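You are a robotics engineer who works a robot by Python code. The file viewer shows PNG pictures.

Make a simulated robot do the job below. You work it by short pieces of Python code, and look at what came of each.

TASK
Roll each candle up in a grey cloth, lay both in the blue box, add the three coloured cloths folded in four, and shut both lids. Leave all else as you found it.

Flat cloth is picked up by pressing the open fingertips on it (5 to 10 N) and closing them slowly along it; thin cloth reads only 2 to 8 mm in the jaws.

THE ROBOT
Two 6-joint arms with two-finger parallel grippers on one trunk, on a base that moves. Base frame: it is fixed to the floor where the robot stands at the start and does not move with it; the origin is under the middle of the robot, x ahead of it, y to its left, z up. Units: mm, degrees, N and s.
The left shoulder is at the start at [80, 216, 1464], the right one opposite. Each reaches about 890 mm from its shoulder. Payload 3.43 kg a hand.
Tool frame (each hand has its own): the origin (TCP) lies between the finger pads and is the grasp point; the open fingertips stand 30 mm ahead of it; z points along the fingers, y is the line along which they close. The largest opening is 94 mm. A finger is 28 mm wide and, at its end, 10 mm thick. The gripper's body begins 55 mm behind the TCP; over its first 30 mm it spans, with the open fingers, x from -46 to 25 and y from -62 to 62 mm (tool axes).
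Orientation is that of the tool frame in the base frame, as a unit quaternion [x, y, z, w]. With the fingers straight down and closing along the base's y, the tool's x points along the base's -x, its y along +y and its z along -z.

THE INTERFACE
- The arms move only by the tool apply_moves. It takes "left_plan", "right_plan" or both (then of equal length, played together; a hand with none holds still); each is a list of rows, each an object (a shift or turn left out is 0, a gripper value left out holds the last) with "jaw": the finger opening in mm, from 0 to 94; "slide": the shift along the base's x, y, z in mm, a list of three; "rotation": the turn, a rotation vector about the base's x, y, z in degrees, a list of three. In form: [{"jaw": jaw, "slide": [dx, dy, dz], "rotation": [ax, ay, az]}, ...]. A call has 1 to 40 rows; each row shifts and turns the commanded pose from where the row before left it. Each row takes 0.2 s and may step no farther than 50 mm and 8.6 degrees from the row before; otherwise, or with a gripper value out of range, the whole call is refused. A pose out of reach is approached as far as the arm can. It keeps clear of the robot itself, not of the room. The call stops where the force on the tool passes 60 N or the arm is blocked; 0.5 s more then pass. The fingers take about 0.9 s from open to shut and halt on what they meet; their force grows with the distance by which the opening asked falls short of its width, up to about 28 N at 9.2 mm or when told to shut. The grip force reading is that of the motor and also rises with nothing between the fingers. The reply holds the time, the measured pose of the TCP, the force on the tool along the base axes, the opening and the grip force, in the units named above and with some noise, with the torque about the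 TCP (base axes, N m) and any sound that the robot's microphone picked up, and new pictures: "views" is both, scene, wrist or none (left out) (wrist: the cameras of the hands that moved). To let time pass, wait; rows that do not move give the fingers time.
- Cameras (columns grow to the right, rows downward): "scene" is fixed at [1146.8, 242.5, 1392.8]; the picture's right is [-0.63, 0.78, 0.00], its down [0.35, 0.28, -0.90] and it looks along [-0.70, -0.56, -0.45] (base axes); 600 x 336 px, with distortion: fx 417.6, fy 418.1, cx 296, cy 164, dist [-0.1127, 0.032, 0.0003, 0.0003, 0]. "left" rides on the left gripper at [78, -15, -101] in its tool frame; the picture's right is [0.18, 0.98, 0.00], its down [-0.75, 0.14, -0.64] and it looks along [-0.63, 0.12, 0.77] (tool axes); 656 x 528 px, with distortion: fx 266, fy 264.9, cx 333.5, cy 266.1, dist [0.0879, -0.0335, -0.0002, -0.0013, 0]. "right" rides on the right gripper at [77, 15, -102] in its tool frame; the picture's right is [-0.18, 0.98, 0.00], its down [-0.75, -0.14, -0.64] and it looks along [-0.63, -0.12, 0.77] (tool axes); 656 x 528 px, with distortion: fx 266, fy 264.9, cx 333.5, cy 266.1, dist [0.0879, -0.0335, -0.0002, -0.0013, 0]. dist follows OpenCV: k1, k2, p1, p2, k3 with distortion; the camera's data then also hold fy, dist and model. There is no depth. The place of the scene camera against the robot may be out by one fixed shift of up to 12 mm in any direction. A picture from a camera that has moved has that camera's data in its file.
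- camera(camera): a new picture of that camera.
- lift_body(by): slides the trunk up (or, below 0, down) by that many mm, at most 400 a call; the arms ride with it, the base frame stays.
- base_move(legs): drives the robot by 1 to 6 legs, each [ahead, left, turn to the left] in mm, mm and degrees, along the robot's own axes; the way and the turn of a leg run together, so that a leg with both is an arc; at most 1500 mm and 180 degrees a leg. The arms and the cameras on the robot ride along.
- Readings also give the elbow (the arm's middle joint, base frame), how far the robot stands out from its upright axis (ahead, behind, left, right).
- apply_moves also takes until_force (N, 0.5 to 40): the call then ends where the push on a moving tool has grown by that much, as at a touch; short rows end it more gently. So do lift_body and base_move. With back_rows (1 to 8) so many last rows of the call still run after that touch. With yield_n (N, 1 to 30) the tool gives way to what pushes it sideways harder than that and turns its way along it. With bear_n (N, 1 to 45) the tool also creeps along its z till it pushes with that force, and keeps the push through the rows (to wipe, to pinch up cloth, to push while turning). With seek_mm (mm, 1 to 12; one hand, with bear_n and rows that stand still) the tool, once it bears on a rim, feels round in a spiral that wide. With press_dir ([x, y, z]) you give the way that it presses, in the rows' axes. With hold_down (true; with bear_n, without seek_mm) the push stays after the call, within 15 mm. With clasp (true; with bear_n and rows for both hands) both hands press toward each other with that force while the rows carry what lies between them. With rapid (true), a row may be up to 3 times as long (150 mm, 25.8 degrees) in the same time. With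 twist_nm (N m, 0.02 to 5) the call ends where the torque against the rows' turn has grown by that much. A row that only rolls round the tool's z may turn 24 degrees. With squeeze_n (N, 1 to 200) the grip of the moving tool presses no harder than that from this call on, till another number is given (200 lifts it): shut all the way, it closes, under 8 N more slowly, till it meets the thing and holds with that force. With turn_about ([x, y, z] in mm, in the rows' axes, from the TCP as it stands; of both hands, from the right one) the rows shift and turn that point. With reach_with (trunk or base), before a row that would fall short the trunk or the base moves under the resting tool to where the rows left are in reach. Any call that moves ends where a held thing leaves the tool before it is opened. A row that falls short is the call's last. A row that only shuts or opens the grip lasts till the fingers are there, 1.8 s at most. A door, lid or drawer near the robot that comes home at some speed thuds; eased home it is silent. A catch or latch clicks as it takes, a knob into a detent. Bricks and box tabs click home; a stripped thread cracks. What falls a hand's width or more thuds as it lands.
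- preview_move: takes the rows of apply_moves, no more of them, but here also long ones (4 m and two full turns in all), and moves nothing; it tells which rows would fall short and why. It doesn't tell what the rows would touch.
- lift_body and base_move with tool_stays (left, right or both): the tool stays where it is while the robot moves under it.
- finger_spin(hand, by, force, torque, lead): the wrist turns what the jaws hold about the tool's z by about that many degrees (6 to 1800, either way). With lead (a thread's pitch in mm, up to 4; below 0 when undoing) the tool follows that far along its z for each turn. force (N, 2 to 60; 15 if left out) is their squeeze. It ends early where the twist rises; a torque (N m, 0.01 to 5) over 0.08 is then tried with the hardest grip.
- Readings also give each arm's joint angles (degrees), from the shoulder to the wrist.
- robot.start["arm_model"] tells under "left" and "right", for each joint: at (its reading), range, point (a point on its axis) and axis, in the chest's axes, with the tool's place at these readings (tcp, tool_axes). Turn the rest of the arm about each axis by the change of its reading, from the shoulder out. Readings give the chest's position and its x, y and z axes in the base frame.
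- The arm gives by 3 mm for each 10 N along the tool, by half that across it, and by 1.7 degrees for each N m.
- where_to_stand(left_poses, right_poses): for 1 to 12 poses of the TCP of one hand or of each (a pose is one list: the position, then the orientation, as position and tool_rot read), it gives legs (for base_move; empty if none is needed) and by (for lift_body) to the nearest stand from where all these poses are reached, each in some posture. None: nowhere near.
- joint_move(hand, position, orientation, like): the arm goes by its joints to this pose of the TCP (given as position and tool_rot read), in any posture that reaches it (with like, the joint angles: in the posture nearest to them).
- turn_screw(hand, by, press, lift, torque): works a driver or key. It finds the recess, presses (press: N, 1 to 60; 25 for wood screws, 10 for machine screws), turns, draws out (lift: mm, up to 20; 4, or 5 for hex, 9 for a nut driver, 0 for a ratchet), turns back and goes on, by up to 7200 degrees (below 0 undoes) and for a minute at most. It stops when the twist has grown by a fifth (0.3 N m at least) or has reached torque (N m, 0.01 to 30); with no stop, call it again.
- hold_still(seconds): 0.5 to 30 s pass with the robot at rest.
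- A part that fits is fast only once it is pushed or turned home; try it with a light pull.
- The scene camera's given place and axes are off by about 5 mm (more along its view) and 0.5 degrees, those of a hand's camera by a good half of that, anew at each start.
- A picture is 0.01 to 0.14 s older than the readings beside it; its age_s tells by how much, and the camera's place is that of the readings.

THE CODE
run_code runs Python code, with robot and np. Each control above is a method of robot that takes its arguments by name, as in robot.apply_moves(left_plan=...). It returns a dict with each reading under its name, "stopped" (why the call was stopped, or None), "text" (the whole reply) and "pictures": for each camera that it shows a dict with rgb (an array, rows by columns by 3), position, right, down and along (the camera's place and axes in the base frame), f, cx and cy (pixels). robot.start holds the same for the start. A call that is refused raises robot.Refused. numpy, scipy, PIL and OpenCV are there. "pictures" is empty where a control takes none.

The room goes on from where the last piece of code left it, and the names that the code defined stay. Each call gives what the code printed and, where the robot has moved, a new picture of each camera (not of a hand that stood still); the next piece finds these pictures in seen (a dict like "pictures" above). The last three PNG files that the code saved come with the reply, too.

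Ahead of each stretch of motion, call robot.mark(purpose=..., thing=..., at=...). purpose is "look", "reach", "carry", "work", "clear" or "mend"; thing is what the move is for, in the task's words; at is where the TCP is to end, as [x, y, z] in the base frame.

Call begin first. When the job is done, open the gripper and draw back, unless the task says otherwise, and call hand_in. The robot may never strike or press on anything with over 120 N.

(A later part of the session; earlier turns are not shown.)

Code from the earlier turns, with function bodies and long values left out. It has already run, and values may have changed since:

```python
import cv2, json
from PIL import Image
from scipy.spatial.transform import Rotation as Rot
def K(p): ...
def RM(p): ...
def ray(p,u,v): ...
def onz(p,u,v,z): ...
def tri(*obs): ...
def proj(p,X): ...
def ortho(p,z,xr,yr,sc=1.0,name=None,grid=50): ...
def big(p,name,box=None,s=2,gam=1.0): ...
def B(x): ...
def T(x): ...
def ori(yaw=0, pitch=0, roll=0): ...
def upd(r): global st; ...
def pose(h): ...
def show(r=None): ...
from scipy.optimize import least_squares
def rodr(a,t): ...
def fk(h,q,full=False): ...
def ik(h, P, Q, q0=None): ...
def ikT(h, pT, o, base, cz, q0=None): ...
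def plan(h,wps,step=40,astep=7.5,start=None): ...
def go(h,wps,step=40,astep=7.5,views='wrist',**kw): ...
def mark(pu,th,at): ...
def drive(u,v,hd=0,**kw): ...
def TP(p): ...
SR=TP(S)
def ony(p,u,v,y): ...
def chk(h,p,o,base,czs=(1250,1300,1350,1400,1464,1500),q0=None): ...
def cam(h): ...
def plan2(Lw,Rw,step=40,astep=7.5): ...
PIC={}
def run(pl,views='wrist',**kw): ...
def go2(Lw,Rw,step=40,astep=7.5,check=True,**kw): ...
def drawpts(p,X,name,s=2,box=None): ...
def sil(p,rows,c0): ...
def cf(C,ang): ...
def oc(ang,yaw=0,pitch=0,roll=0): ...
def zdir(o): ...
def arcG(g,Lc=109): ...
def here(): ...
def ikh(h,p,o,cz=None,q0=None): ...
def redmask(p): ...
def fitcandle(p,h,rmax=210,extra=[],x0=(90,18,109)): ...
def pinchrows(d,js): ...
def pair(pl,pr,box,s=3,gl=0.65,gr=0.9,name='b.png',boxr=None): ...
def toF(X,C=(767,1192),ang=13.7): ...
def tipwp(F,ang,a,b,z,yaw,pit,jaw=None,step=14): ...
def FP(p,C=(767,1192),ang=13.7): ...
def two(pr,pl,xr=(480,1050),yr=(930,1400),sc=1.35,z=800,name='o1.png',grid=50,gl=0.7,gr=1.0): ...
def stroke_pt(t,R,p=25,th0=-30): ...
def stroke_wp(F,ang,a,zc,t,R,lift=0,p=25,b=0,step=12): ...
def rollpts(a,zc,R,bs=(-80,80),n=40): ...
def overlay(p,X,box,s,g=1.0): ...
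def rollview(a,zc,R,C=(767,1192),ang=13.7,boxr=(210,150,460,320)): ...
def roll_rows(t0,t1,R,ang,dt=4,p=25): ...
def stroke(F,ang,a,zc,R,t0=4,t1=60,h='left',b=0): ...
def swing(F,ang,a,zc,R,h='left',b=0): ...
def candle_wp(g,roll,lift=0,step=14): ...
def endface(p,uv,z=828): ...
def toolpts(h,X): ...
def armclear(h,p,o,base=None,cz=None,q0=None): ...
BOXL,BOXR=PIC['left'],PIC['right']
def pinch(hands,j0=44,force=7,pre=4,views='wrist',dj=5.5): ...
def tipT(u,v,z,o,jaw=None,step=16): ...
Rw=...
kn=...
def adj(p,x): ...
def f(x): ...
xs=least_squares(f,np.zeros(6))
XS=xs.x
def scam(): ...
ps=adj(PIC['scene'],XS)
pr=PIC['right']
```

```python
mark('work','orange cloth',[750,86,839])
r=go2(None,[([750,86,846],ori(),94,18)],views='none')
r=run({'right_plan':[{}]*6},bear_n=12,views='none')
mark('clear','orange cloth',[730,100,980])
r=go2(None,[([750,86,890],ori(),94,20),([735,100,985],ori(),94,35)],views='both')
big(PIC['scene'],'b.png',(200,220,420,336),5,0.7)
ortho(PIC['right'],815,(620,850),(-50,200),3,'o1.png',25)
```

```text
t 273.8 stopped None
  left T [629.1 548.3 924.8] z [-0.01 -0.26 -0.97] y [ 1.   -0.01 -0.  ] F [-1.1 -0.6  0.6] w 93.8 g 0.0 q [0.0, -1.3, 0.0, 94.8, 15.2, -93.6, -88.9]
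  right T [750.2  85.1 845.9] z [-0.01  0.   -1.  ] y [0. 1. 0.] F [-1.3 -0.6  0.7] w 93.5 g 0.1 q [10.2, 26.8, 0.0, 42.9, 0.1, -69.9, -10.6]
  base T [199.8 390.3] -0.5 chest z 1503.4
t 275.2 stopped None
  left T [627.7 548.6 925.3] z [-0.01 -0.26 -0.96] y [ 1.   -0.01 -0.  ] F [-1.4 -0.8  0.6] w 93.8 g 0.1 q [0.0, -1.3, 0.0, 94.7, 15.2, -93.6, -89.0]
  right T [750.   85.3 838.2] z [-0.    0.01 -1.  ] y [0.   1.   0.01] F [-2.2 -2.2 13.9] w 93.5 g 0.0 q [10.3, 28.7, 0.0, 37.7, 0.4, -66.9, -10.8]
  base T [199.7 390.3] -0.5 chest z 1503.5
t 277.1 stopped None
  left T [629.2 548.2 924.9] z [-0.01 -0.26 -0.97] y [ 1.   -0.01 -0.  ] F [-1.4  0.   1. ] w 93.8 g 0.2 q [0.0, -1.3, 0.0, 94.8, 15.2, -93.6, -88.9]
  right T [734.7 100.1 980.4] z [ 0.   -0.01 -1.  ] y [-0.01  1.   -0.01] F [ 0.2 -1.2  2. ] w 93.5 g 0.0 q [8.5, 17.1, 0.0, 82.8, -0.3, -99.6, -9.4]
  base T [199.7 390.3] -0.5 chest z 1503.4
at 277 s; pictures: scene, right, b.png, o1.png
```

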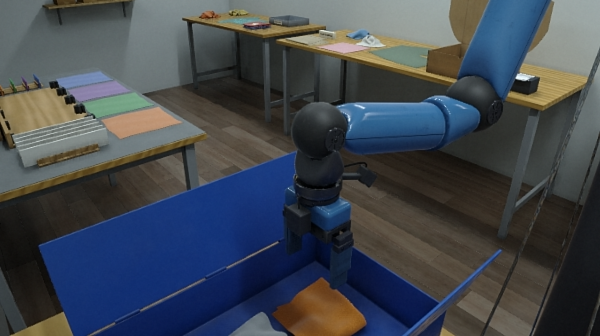

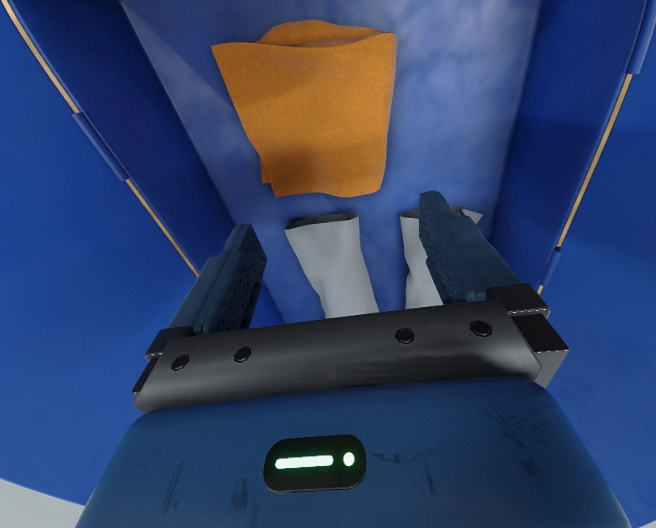

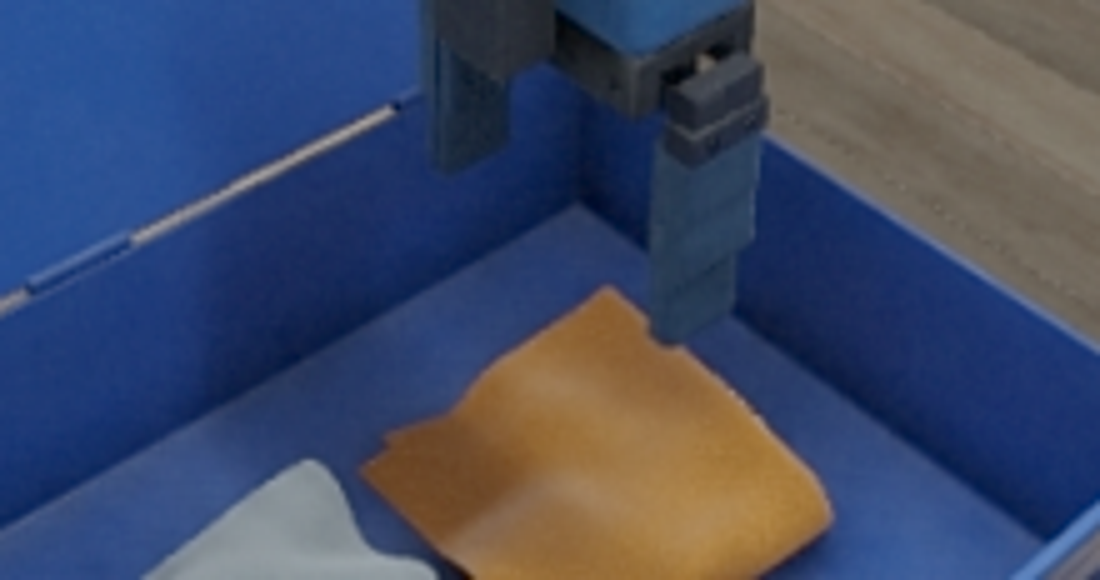

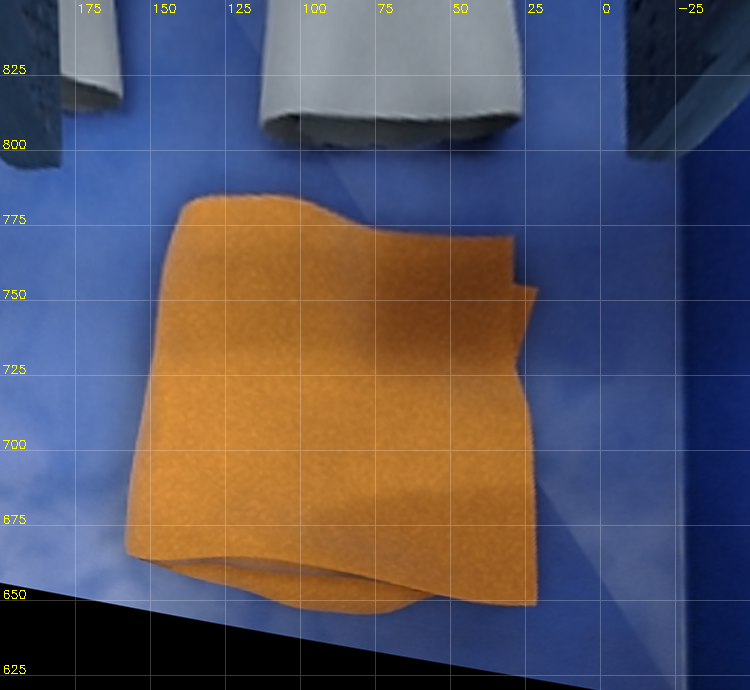

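```python
bu,bv,_=here()
Lw=[([690,500,1000],ori(-45,8,-7),None),([bu+570,bv+50,1060],ori(0,12),None)]
Rw=[([750,130,1075],ori(0,8),None),([bu+570,bv-130,1105],ori(0,12),None)]
mark('reach','green cloth',[965,590,840])
r=go2(Lw,Rw,astep=8,views='none')
r=drive(300,650)
for k in('left','right'): PIC[k]=cam(k)
G1l,G1r=PIC['left'],PIC['right']
two(PIC['right'],PIC['left'],(900,1160),(390,650),2.5,z=812,grid=25)
pair(PIC['left'],PIC['right'],(120,70,320,220),3.3,boxr=(240,70,440,220))
```

```text
t 280.0 stopped None
  left T [ 769.6  441.1 1060. ] z [ 0.21  0.   -0.98] y [-0.  1.  0.] F [-1.5 -0.9  0.8] w 93.8 g 0.0 q [-19.8, 21.0, 0.0, 90.6, -4.4, -100.1, 19.1]
  right T [ 770.2  261.  1105. ] z [ 0.2   0.   -0.98] y [0.01 1.   0.  ] F [0.6 0.2 0. ] w 93.5 g 0.1 q [-11.4, 21.1, 0.0, 99.1, -2.2, -108.6, 10.4]
  base T [199.8 390.3] -0.5 chest z 1503.4
t 282.5 stopped None
  left T [ 868.5  706.6 1059.6] z [ 0.21  0.   -0.98] y [-0.01  1.    0.  ] F [-1.4 -0.3  0.8] w 93.8 g 0.2 q [-19.8, 21.1, 0.0, 90.5, -4.3, -100.1, 19.1]
  right T [ 869.8  526.3 1105.1] z [ 0.21 -0.   -0.98] y [-0.  1. -0.] F [ 0.6 -1.7  1.4] w 93.5 g 0.0 q [-11.5, 20.9, 0.0, 99.3, -2.4, -108.5, 10.3]
  base T [299.3 646.5] 0.0 chest z 1503.4
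at 282 s; pictures: scene, right, left, o1.png, b.png
```

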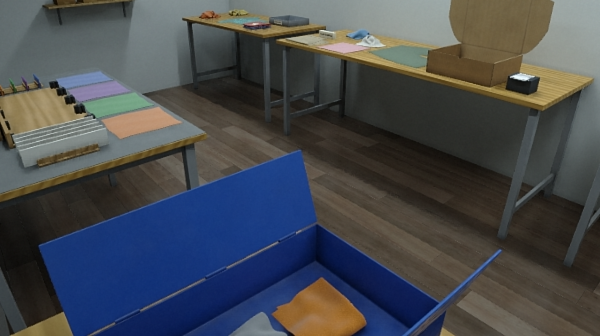

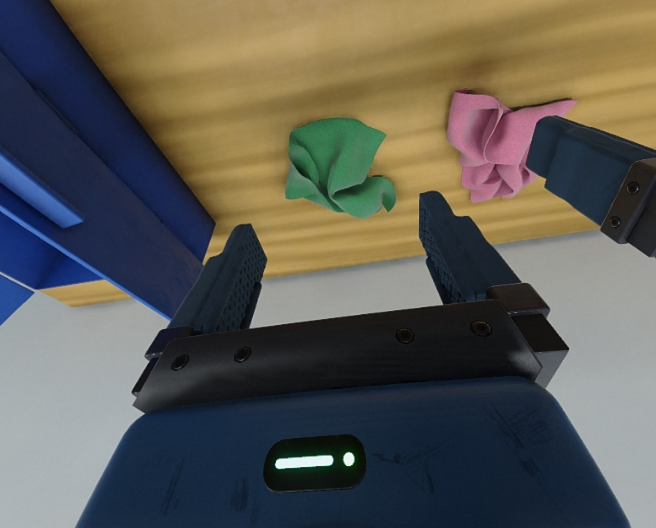

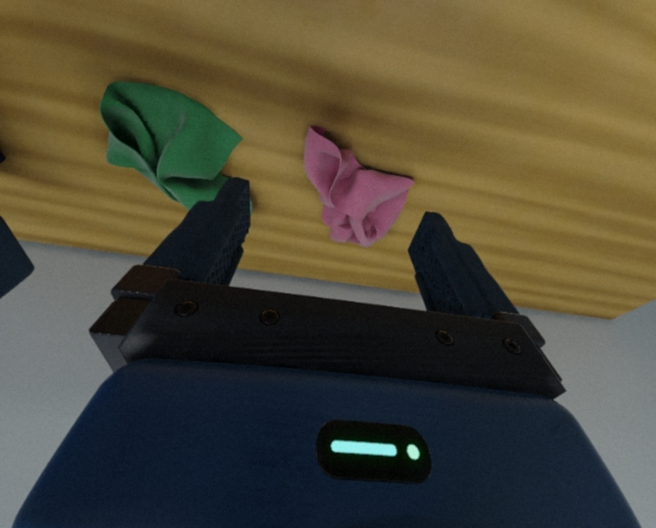

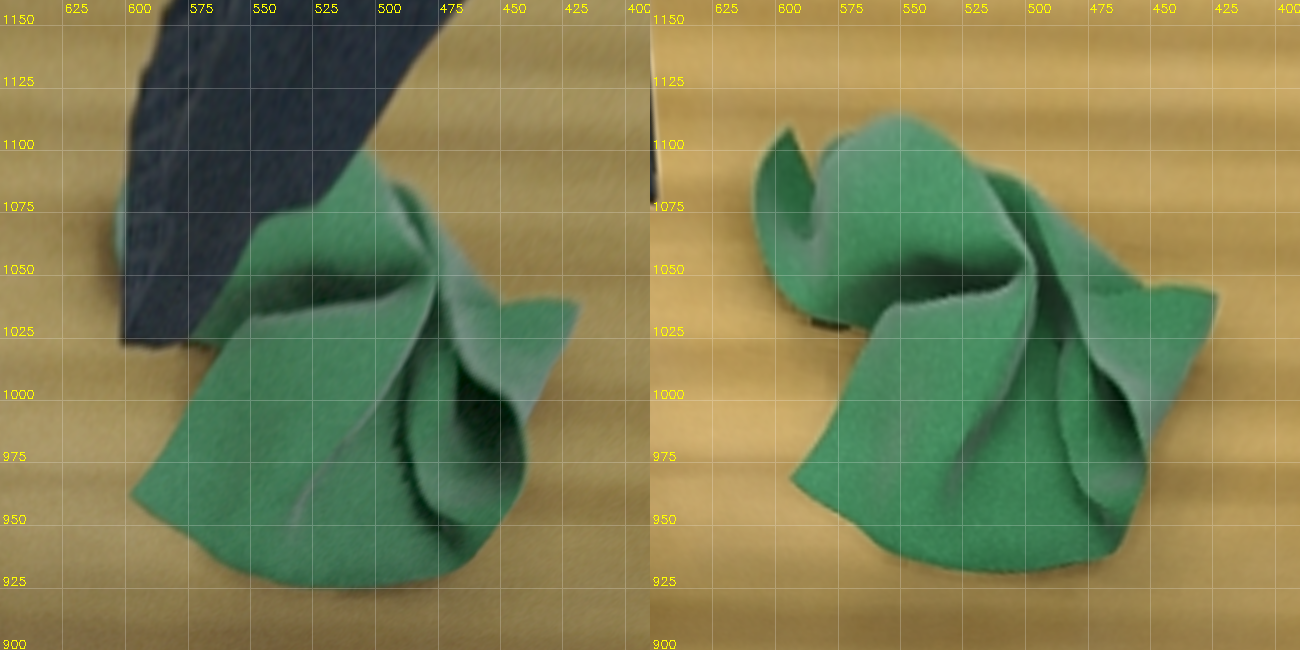

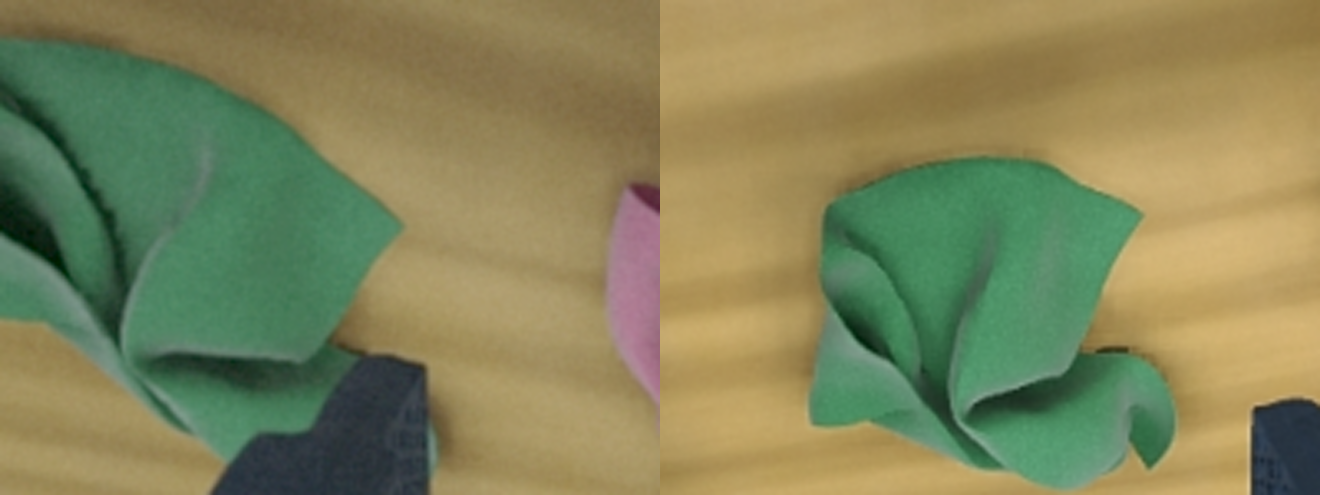

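```python
print(tri((G1r,385.5,135),(G1l,241.5,138.5)))
oW=oc(-55,0,60)
for cz in(1503,1353): print(ikh('left',[720,900,1050+cz-1503],oW,cz),ikh('right',[965,565,1035+cz-1503],oc(12,0,8),cz),ikh('right',[974,562,831],oc(12,0,8),cz))
Lw=[([800,820,1065],oc(-25,0,35),None),([720,900,1050],oW,None)]
Rw=[([920,545,1070],oc(6,0,10),60),([965,565,1035],oc(12,0,8),40)]
mark('reach','green cloth',[974,562,832])
r=go2(Lw,Rw,astep=8,views='none')
r=upd(robot.lift_body(by=-150)); show(r)
PIC['right']=cam('right');G2r=PIC['right']
big(G2r,'b.png',(130,0,530,330),3)
ortho(G2r,805,(900,1100),(450,650),4,'o1.png',25)
```

```text
(array([972. , 594.4, 800.8]), [2.4, 2.4])
(array([ 37.4,  -8.7,   0. , 107.7,  60.6, -96.6, -83.4]), 0.0) (array([-12.9,  38.1,   0. ,  58. ,  -0.1, -88.1,   0.9]), 0.0) (array([-12.4,  44.3,   0. ,  12.5,  -0.1, -44.6,   0.5]), 57.1)
(array([ 37.4,  -8.7,   0. , 107.7,  60.6, -96.6, -83.4]), 0.0) (array([-12.9,  38.1,   0. ,  58. ,  -0.1, -88.1,   0.9]), 0.0) (array([-12.4,  41.9,   0. ,  41.3,  -0.1, -75.2,   0.4]), 0.0)
t 285.1 stopped None
  left T [ 719.6  898.4 1050.6] z [ 0.5  -0.71 -0.49] y [0.82 0.57 0.  ] F [-0.5 -0.2  1.7] w 93.8 g 0.0 q [37.0, -9.1, 0.0, 108.0, 60.9, -96.0, -83.4]
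  right T [ 964.   562.8 1034.9] z [ 0.14  0.03 -0.99] y [-0.21  0.98  0.  ] F [ 0.9 -0.7  0.3] w 40.5 g 0.1 q [-12.5, 37.6, 0.0, 58.8, 0.1, -88.2, 0.3]
  base T [299.2 646.1] 0.0 chest z 1503.4
t 287.5 stopped None
  left T [719.4 897.9 901.6] z [ 0.5  -0.71 -0.5 ] y [0.82 0.57 0.  ] F [-1.1 -0.3  1.1] w 93.8 g 0.1 q [36.9, -9.1, 0.0, 108.2, 60.7, -96.1, -83.1]
  right T [963.7 562.1 886.6] z [ 0.14  0.03 -0.99] y [-0.21  0.98  0.  ] F [ 0.9 -2.2  0.1] w 40.5 g 0.2 q [-12.4, 37.6, 0.0, 59.1, 0.1, -88.5, 0.2]
  base T [299.2 646.1] 0.0 chest z 1353.6
at 287 s; pictures: scene, right, left, b.png, o1.png
```

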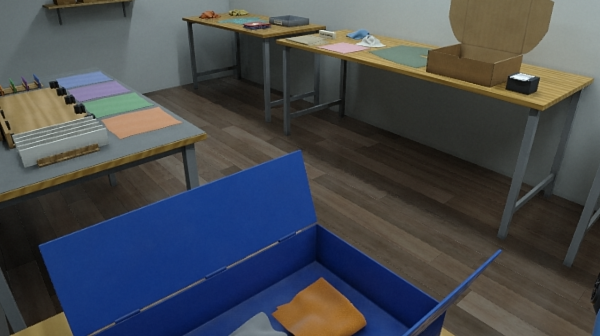

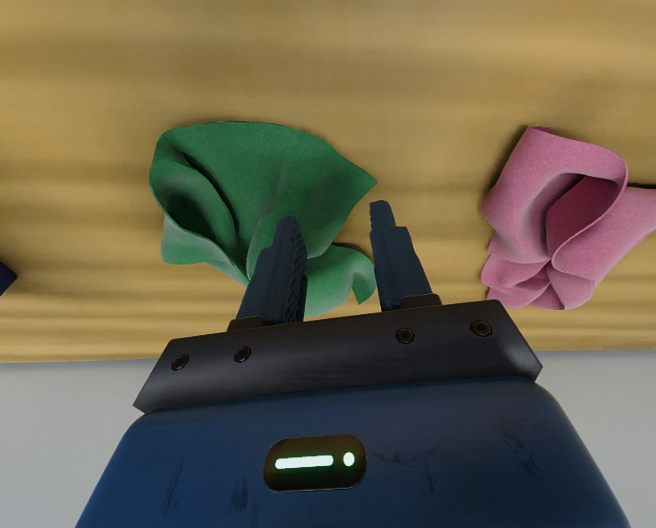

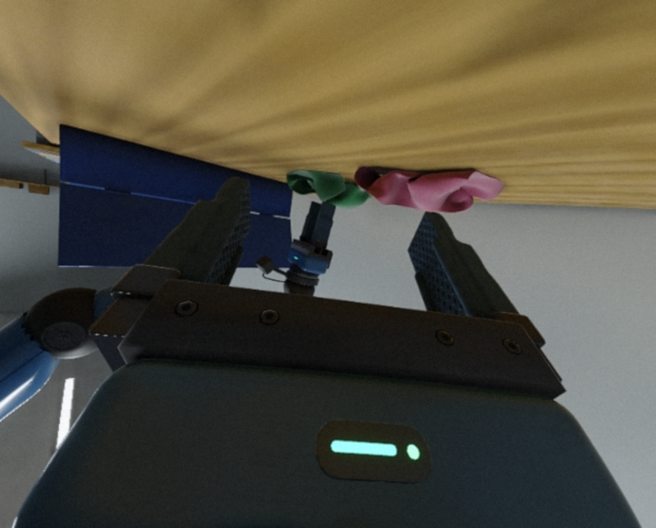

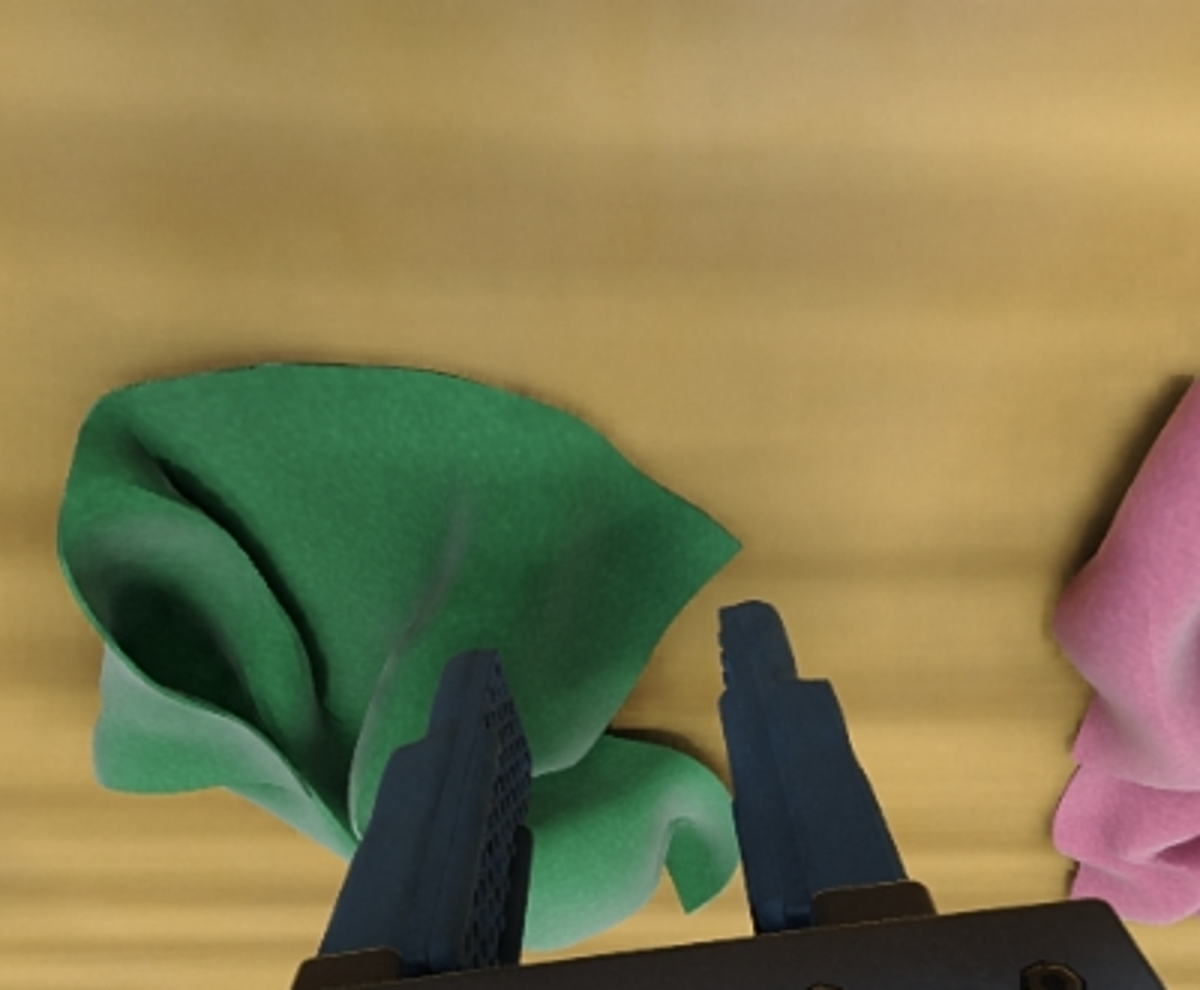

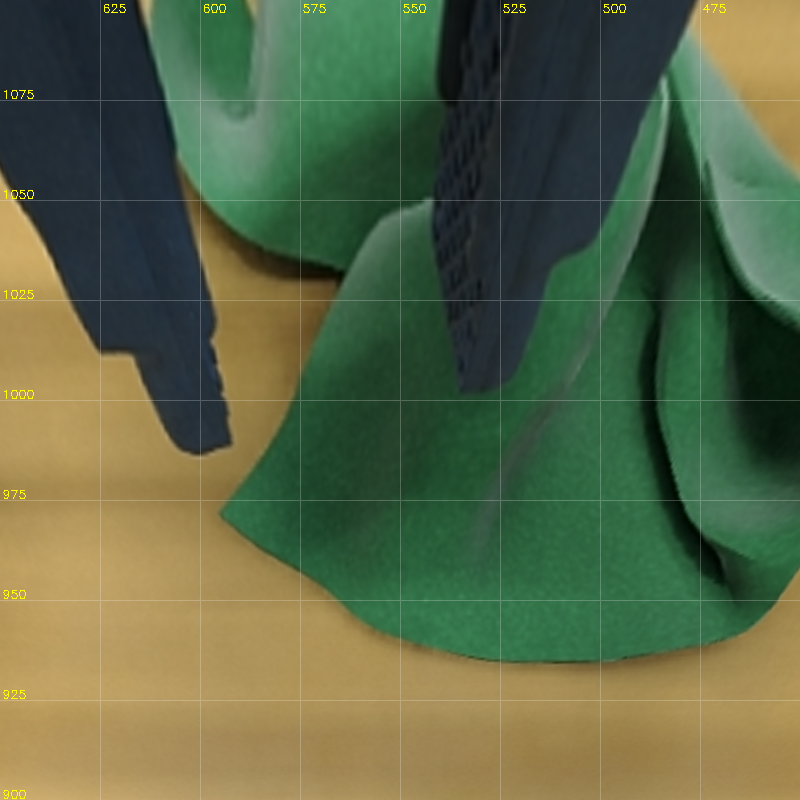

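```python
o=oc(10,0,5)
r=go2(None,[tipT(975,560,825,o,None,18),tipT(975,560,806,o,None,10)],views='none')
mark('work','green cloth',[972,560,832])
r=pinch(['right'],j0=40,force=7)
big(PIC['right'],'b.png',(180,80,480,330),3.5)
```

```text
t 289.3 stopped None
  left T [719.4 897.9 901. ] z [ 0.5  -0.71 -0.5 ] y [0.82 0.57 0.  ] F [-1.1 -0.4  1.4] w 93.8 g 0.1 q [36.9, -9.2, 0.0, 108.1, 60.7, -96.0, -83.2]
  right T [973.  560.7 834.7] z [ 0.08  0.01 -1.  ] y [-0.17  0.99 -0.  ] F [ 0.2 -0.9  0.5] w 40.5 g 0.0 q [-12.2, 45.1, 0.0, 36.2, -0.3, -76.5, 2.4]
  base T [299.1 646.1] 0.0 chest z 1353.6
t 298.7 stopped None
  left T [718.8 897.9 901.2] z [ 0.5  -0.71 -0.5 ] y [0.82 0.57 0.  ] F [-0.7  0.4  1.2] w 93.8 g 0.1 q [36.9, -9.2, 0.0, 108.1, 60.7, -96.0, -83.2]
  right T [974.3 561.1 832.7] z [ 0.08  0.02 -1.  ] y [-0.17  0.99  0.  ] F [ 0.5 -3.4  6.8] w 2.2 g 28.1 q [-12.2, 46.0, 0.0, 34.1, 0.0, -75.2, 2.3]
  base T [299.2 646.1] 0.0 chest z 1353.6
at 299 s; pictures: scene, right, b.png
```

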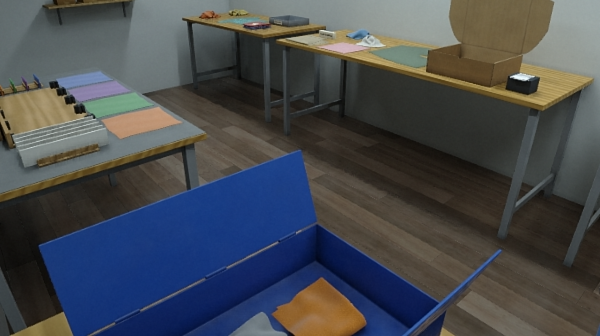

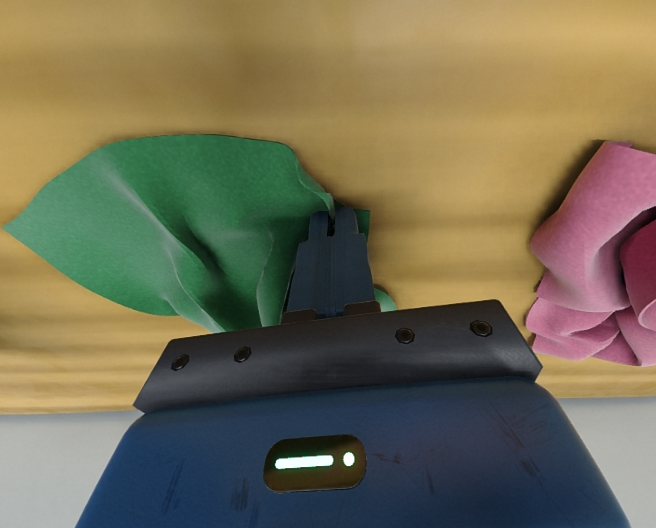

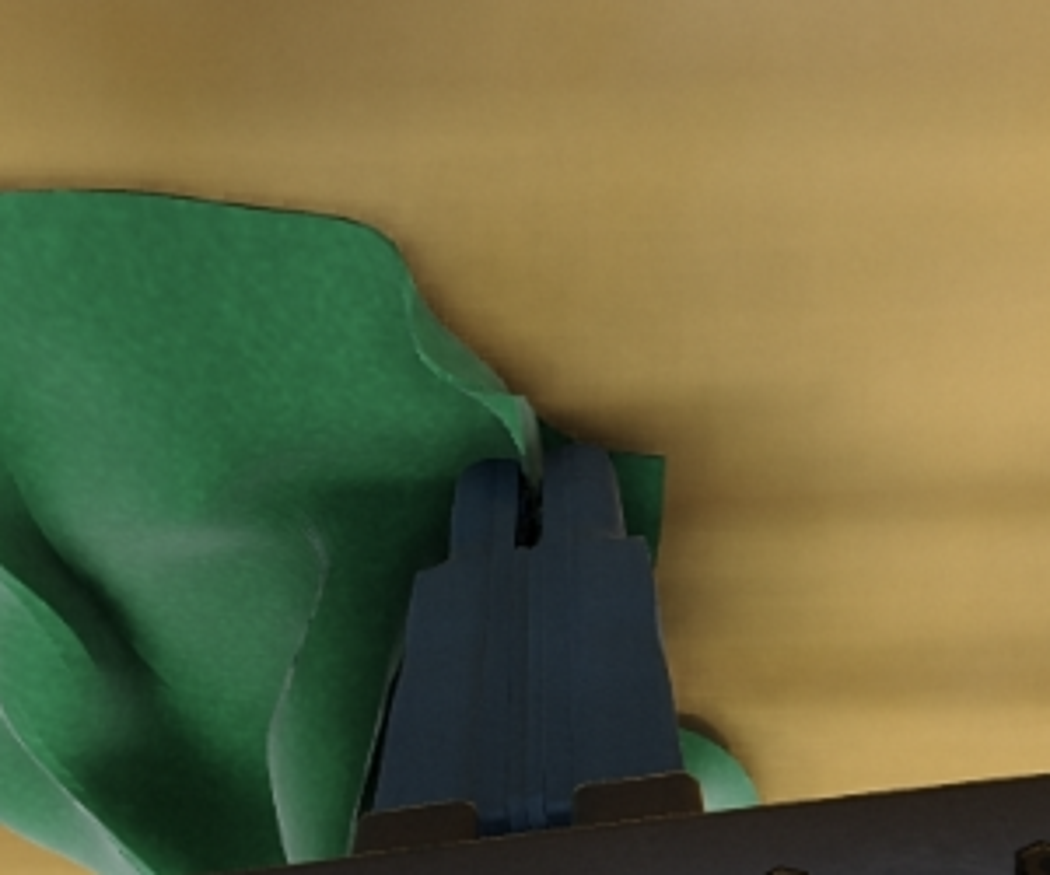

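```python
print(onz(PIC['right'],3,227,803))
mark('work','green cloth',[880,600,1190])
r=go2(None,[([960,565,900],oc(10,0,5),0)],step=25,views='none')
r=upd(robot.lift_body(by=150)); show(r)
print(ikh('right',[880,600,1190],ori(-20,20)))
r=go2(None,[([920,580,1130],ori(-5,12),0),([880,600,1190],ori(-20,20),0)],step=25)
PIC['left']=cam('left')
pair(PIC['left'],PIC['right'],(180,60,480,330),2.2)
```

```text
[975.34942073 386.52976435 803.        ]
t 300.4 stopped None
  left T [719.5 897.9 900.9] z [ 0.5  -0.71 -0.5 ] y [0.82 0.57 0.  ] F [-0.9  0.6  1.3] w 93.8 g 0.0 q [36.9, -9.2, 0.0, 108.1, 60.7, -96.0, -83.2]
  right T [959.7 565.3 896.9] z [ 0.09  0.01 -1.  ] y [-0.17  0.99 -0.  ] F [-0.1 -1.8 -0.3] w 2.2 g 27.9 q [-13.0, 39.2, 0.0, 58.3, -0.5, -92.4, 3.1]
  base T [299.1 646.1] 0.0 chest z 1353.6
t 302.8 stopped None
  left T [ 720.   897.8 1049.7] z [ 0.5  -0.71 -0.5 ] y [0.82 0.57 0.  ] F [-1.2  1.   2.7] w 93.8 g 0.0 q [36.9, -9.1, 0.0, 108.0, 60.7, -95.9, -83.3]
  right T [ 960.3  564.6 1045.6] z [ 0.09  0.01 -1.  ] y [-0.17  0.99 -0.  ] F [ 0.6 -1.5  1. ] w 2.2 g 28.0 q [-12.9, 39.3, 0.0, 58.0, -0.4, -92.2, 3.0]
  base T [299.1 646.1] 0.0 chest z 1503.2
(array([ -21.5,   27.7,    0. ,  103.9,   -7.8, -112.7,   37.3]), 0.0)
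t 305.6 stopped None
  left T [ 719.   897.9 1050.8] z [ 0.5  -0.71 -0.5 ] y [0.82 0.57 0.  ] F [-0.8  1.3  1.6] w 93.8 g 0.1 q [36.9, -9.2, 0.0, 108.2, 60.7, -96.0, -83.1]
  right T [ 878.8  600.5 1191. ] z [ 0.34  0.   -0.94] y [0.32 0.94 0.12] F [ 1.1 -1.3  0.4] w 2.2 g 28.0 q [-21.2, 27.6, 0.0, 104.2, -7.6, -113.0, 36.9]
  base T [299.1 646.1] 0.0 chest z 1503.2
at 307 s; pictures: scene, right, left, b.png
```

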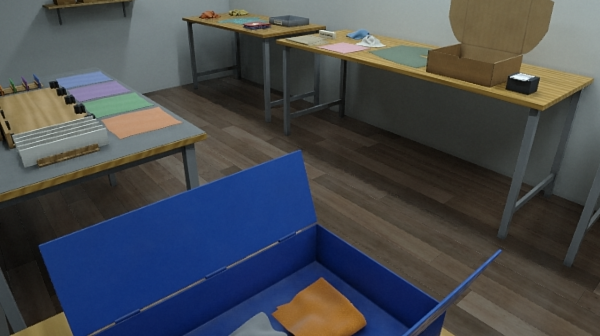

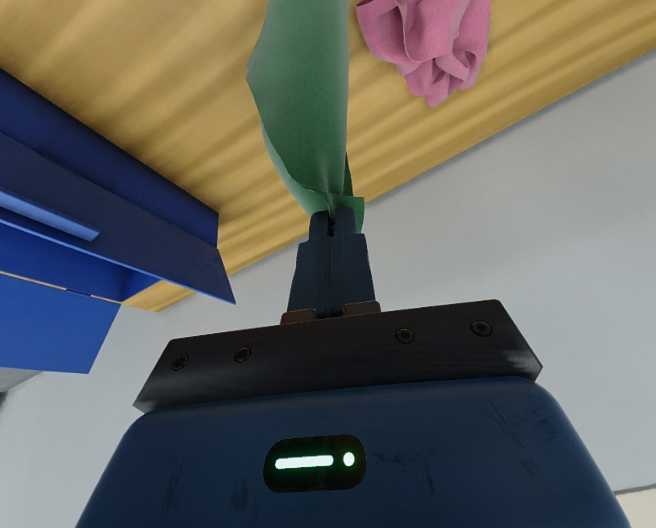

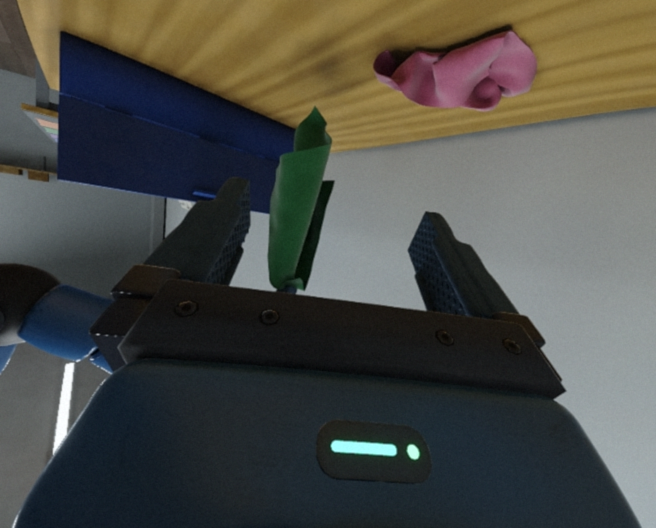

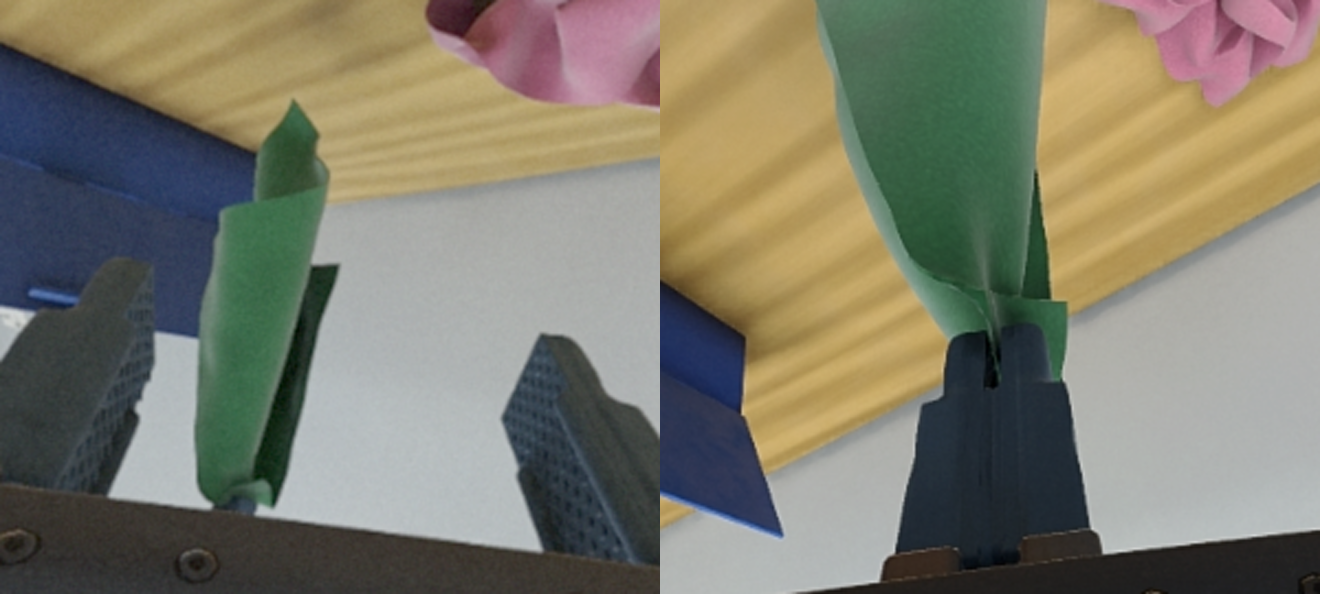

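```python
H1l,H1r=PIC['left'],PIC['right']
tip=toolpts('right',[[0,0,30]])[0];print('tip',tip.round())
def along(p,uv,ds):
    o,d=ray(p,*uv)
    for k in ds:
        X=o+d*k;print('   ',k,X.round(),round(np.linalg.norm(X-tip)),proj(H1r,X).round())
print('A');along(H1l,(280,155),range(400,560,20))
print('B');along(H1l,(333.5,181),range(440,620,20))
print('bottom');along(H1l,(315,106),range(440,600,30))
def up(p,box,s,g=0.7,name='b.png'):
    a=(255*(p['rgb']/255.)**g).astype(np.uint8)[box[1]:box[3],box[0]:box[2]]
    Image.fromarray(cv2.resize(a,None,fx=s,fy=s,interpolation=cv2.INTER_CUBIC)[::-1,::-1]).save(name)
up(H1l,(230,90,380,310),5,0.6)
```

```text
tip [ 889.  601. 1163.]
A
    400 [820. 645. 961.] 218 [[290. -81.]]
    420 [829. 628. 957.] 216 [[277. -47.]]
    440 [838. 610. 953.] 216 [[267. -16.]]
    460 [848. 593. 950.] 217 [[258.  12.]]
    480 [857. 576. 946.] 221 [[250.  36.]]
    500 [866. 558. 942.] 226 [[243.  57.]]
    520 [875. 541. 938.] 233 [[237.  76.]]
    540 [884. 524. 935.] 241 [[232.  93.]]
B
    440 [911. 654. 975.] 197 [[360.  55.]]
    460 [923. 639. 972.] 198 [[350.  78.]]
    480 [936. 623. 969.] 201 [[342.  98.]]
    500 [948. 608. 966.] 205 [[334. 116.]]
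    520 [961. 593. 964.] 212 [[327. 132.]]
    540 [973. 577. 961.] 220 [[321. 146.]]
    560 [986. 562. 958.] 230 [[316. 158.]]
    580 [998. 547. 955.] 241 [[311. 170.]]
    600 [1011.  531.  953.] 253 [[307. 180.]]
bottom
    440 [864. 647. 885.] 283 [[312. -33.]]
    470 [879. 624. 875.] 289 [[300.   1.]]
    500 [895. 600. 865.] 298 [[290.  30.]]
    530 [911. 577. 854.] 310 [[281.  54.]]
    560 [926. 553. 844.] 324 [[274.  75.]]
    590 [942. 530. 834.] 341 [[268.  93.]]
at 307 s; pictures: b.png
```

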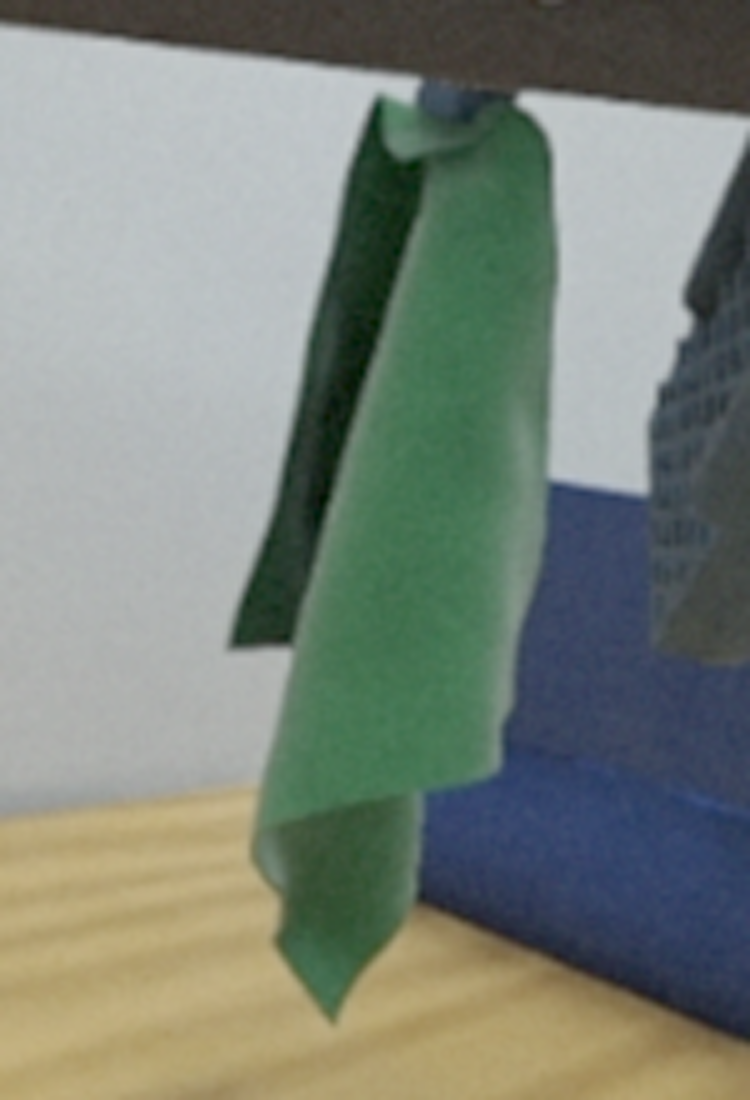

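```python
oG=oc(-62,0,62);Bc=np.array([940,618,972.])
pG=Bc-125*zdir(oG);print(pG,ikh('left',pG,oG),ikh('left',Bc,oG))
mark('reach','green cloth',Bc)
r=go2([(pG,oG,70)],None,step=30)
H2l=PIC['left'];PIC['right']=cam('right')
up(H2l,(180,60,480,320),3.8,0.6)
```

```text
[ 888.18515172  715.44955647 1030.68394535] (array([  1.8,  11.1,   0. ,  80.5,  58.8, -67.9, -75.5]), 0.0) (array([-10. ,  25.4,   0. ,  48.6,  66.6, -49.3, -87.5]), 0.0)
t 311.0 stopped None
  left T [ 888.7  714.9 1031. ] z [ 0.41 -0.78 -0.47] y [ 0.88  0.47 -0.  ] F [-0.7  0.8  2.7] w 69.8 g 0.1 q [1.5, 11.3, 0.0, 80.3, 59.0, -67.7, -75.5]
  right T [ 879.7  599.6 1190.8] z [ 0.34  0.   -0.94] y [0.32 0.94 0.12] F [ 0.6 -1.5  1. ] w 2.2 g 27.7 q [-21.1, 27.7, 0.0, 104.2, -7.5, -113.0, 36.8]
  base T [299.2 646.1] 0.0 chest z 1503.2
at 312 s; pictures: scene, left, b.png
```

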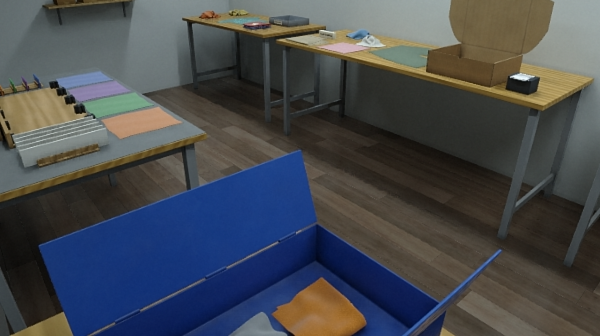

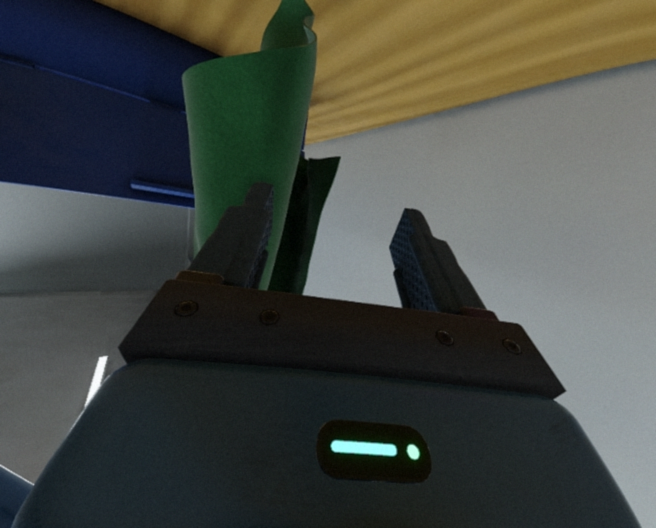

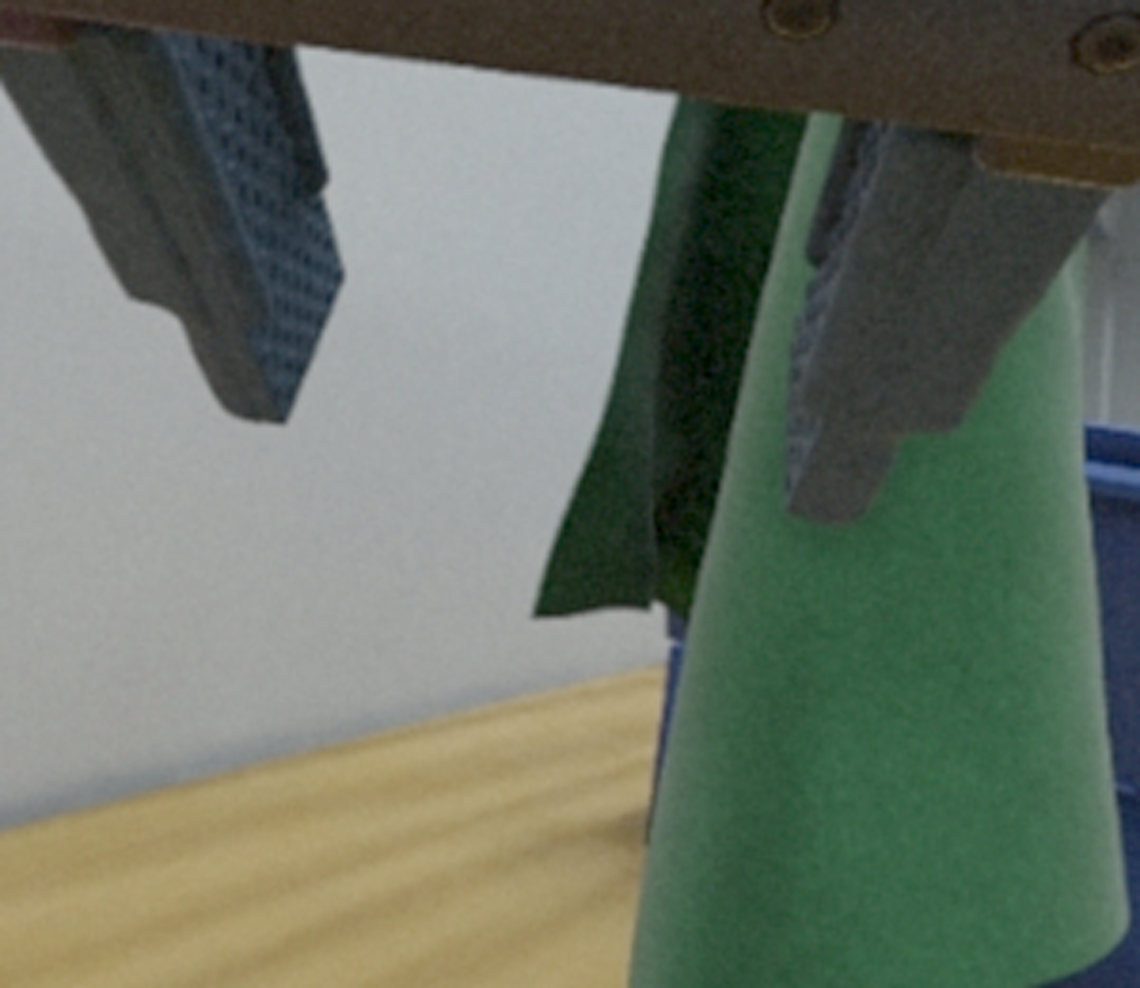

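```python
print('B',tri((H1l,333.8,180.6),(H2l,340,157.2)))
print('bottom',tri((H1l,315,106),(H2l,300,-8)))
print('front fold',tri((H1l,331,143),(H2l,317,37)),tri((H1l,280,155),(H2l,183,76)))
o,d=ray(H2l,308,159)
for k in range(220,330,15):
    X=o+d*k;print(X.round(),round(np.linalg.norm(X-tip)),proj(H1l,X).round(),proj(PIC['right'],X).round())
up(H2l,(270,120,370,300),6,0.4)
up(PIC['right'],(220,0,400,250),4,0.6,'c.png')
```

```text
B (array([962.1, 592.1, 961.9]), [0.8, 0.8])
bottom (array([913.3, 573.6, 852.2]), [0.9, 0.9])
front fold (array([889.2, 664.4, 925.6]), [1.8, 1.8]) (array([833.1, 621.3, 954.2]), [1.4, 1.4])
[914. 624. 976.] 190 [[323. 183.]] [[334.  81.]]
[921. 611. 974.] 192 [[322. 182.]] [[325.  95.]]
[927. 597. 971.] 195 [[320. 181.]] [[317. 107.]]
[934. 584. 969.] 200 [[319. 181.]] [[309. 119.]]
[941. 571. 967.] 205 [[317. 180.]] [[303. 129.]]
[947. 557. 964.] 211 [[316. 180.]] [[296. 139.]]
[954. 544. 962.] 218 [[315. 179.]] [[290. 149.]]
[960. 531. 960.] 226 [[314. 179.]] [[285. 157.]]
at 312 s; pictures: b.png, c.png
```

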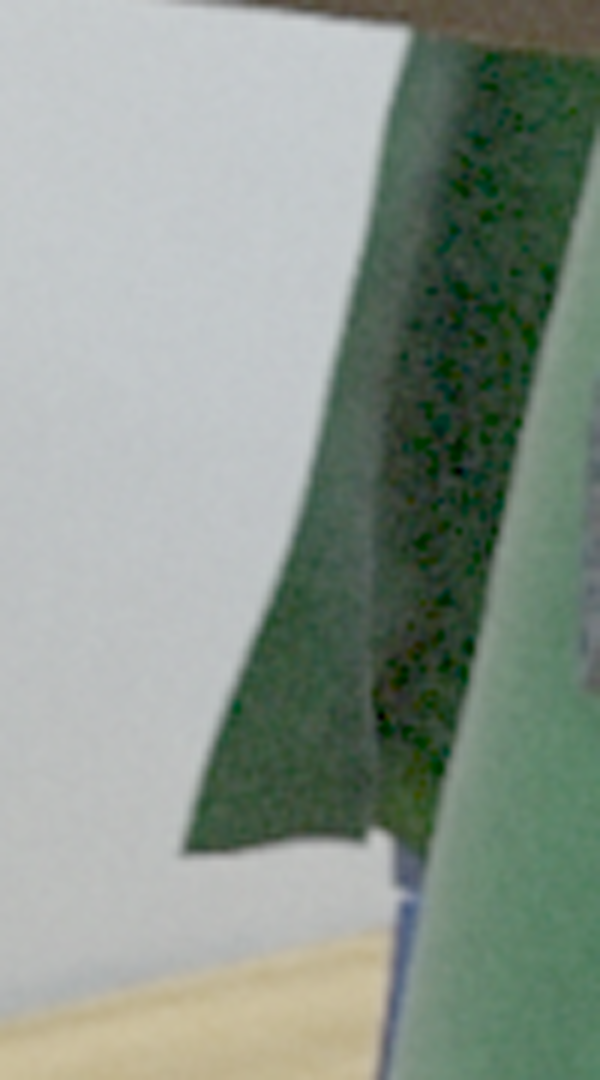

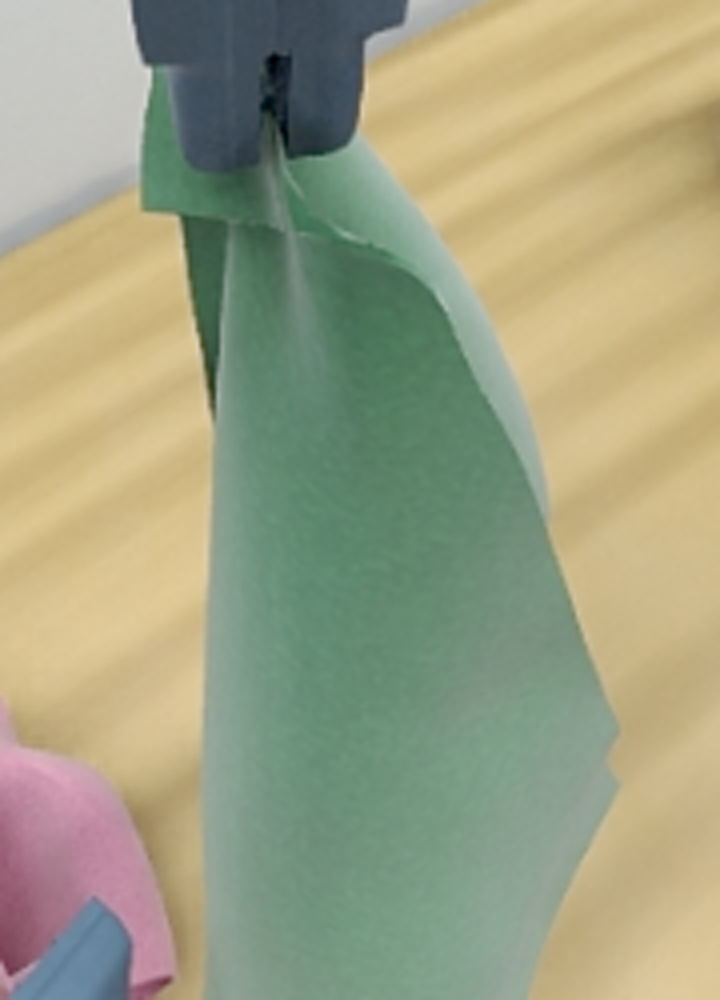

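```python
for P_,o_ in(([890,555,1165],ori(90,12,20)),([890,555,1165],ori(90,15,20)),([890,580,1178],ori(35,18,10))): print(ikh('right',P_,o_))
oG=oc(-78,0,62)
mark('work','green cloth',[890,555,1165])
r=go2([None,([885,745,1010],oG,50)],[([888,578,1178],ori(35,18,10),0),([890,555,1165],ori(90,13,20),0)],astep=6)
H3l,H3r=PIC['left'],PIC['right']
up(H3l,(180,20,480,320),3.3,0.55);up(H3r,(180,0,480,260),3.3,0.7,'c.png')
```

```text
(array([  -6.8,   26.4,    0. ,  100. ,   19.1, -110.3,  -71.9]), 0.0)
(array([  -7.1,   24.8,    0. ,  102.1,   18.1, -107.9,  -71.8]), 0.0)
(array([ -14.5,   26.4,    0. ,  103.3,    5. , -109.7,  -16.4]), 0.0)
t 318.1 stopped None
  left T [ 885.4  745.3 1010.2] z [ 0.19 -0.86 -0.47] y [0.98 0.21 0.  ] F [-0.6 -0.3  2.4] w 49.8 g 0.1 q [7.1, 20.1, 0.0, 64.1, 62.4, -82.7, -92.7]
  right T [ 888.8  556.3 1166.2] z [ 0.22  0.33 -0.92] y [-0.97  0.08 -0.21] F [ 0.3 -0.9  1.4] w 2.2 g 28.3 q [-6.8, 25.9, 0.0, 101.0, 18.8, -110.0, -71.5]
  base T [299.1 646.1] 0.0 chest z 1503.2
at 319 s; pictures: scene, right, left, b.png, c.png
```

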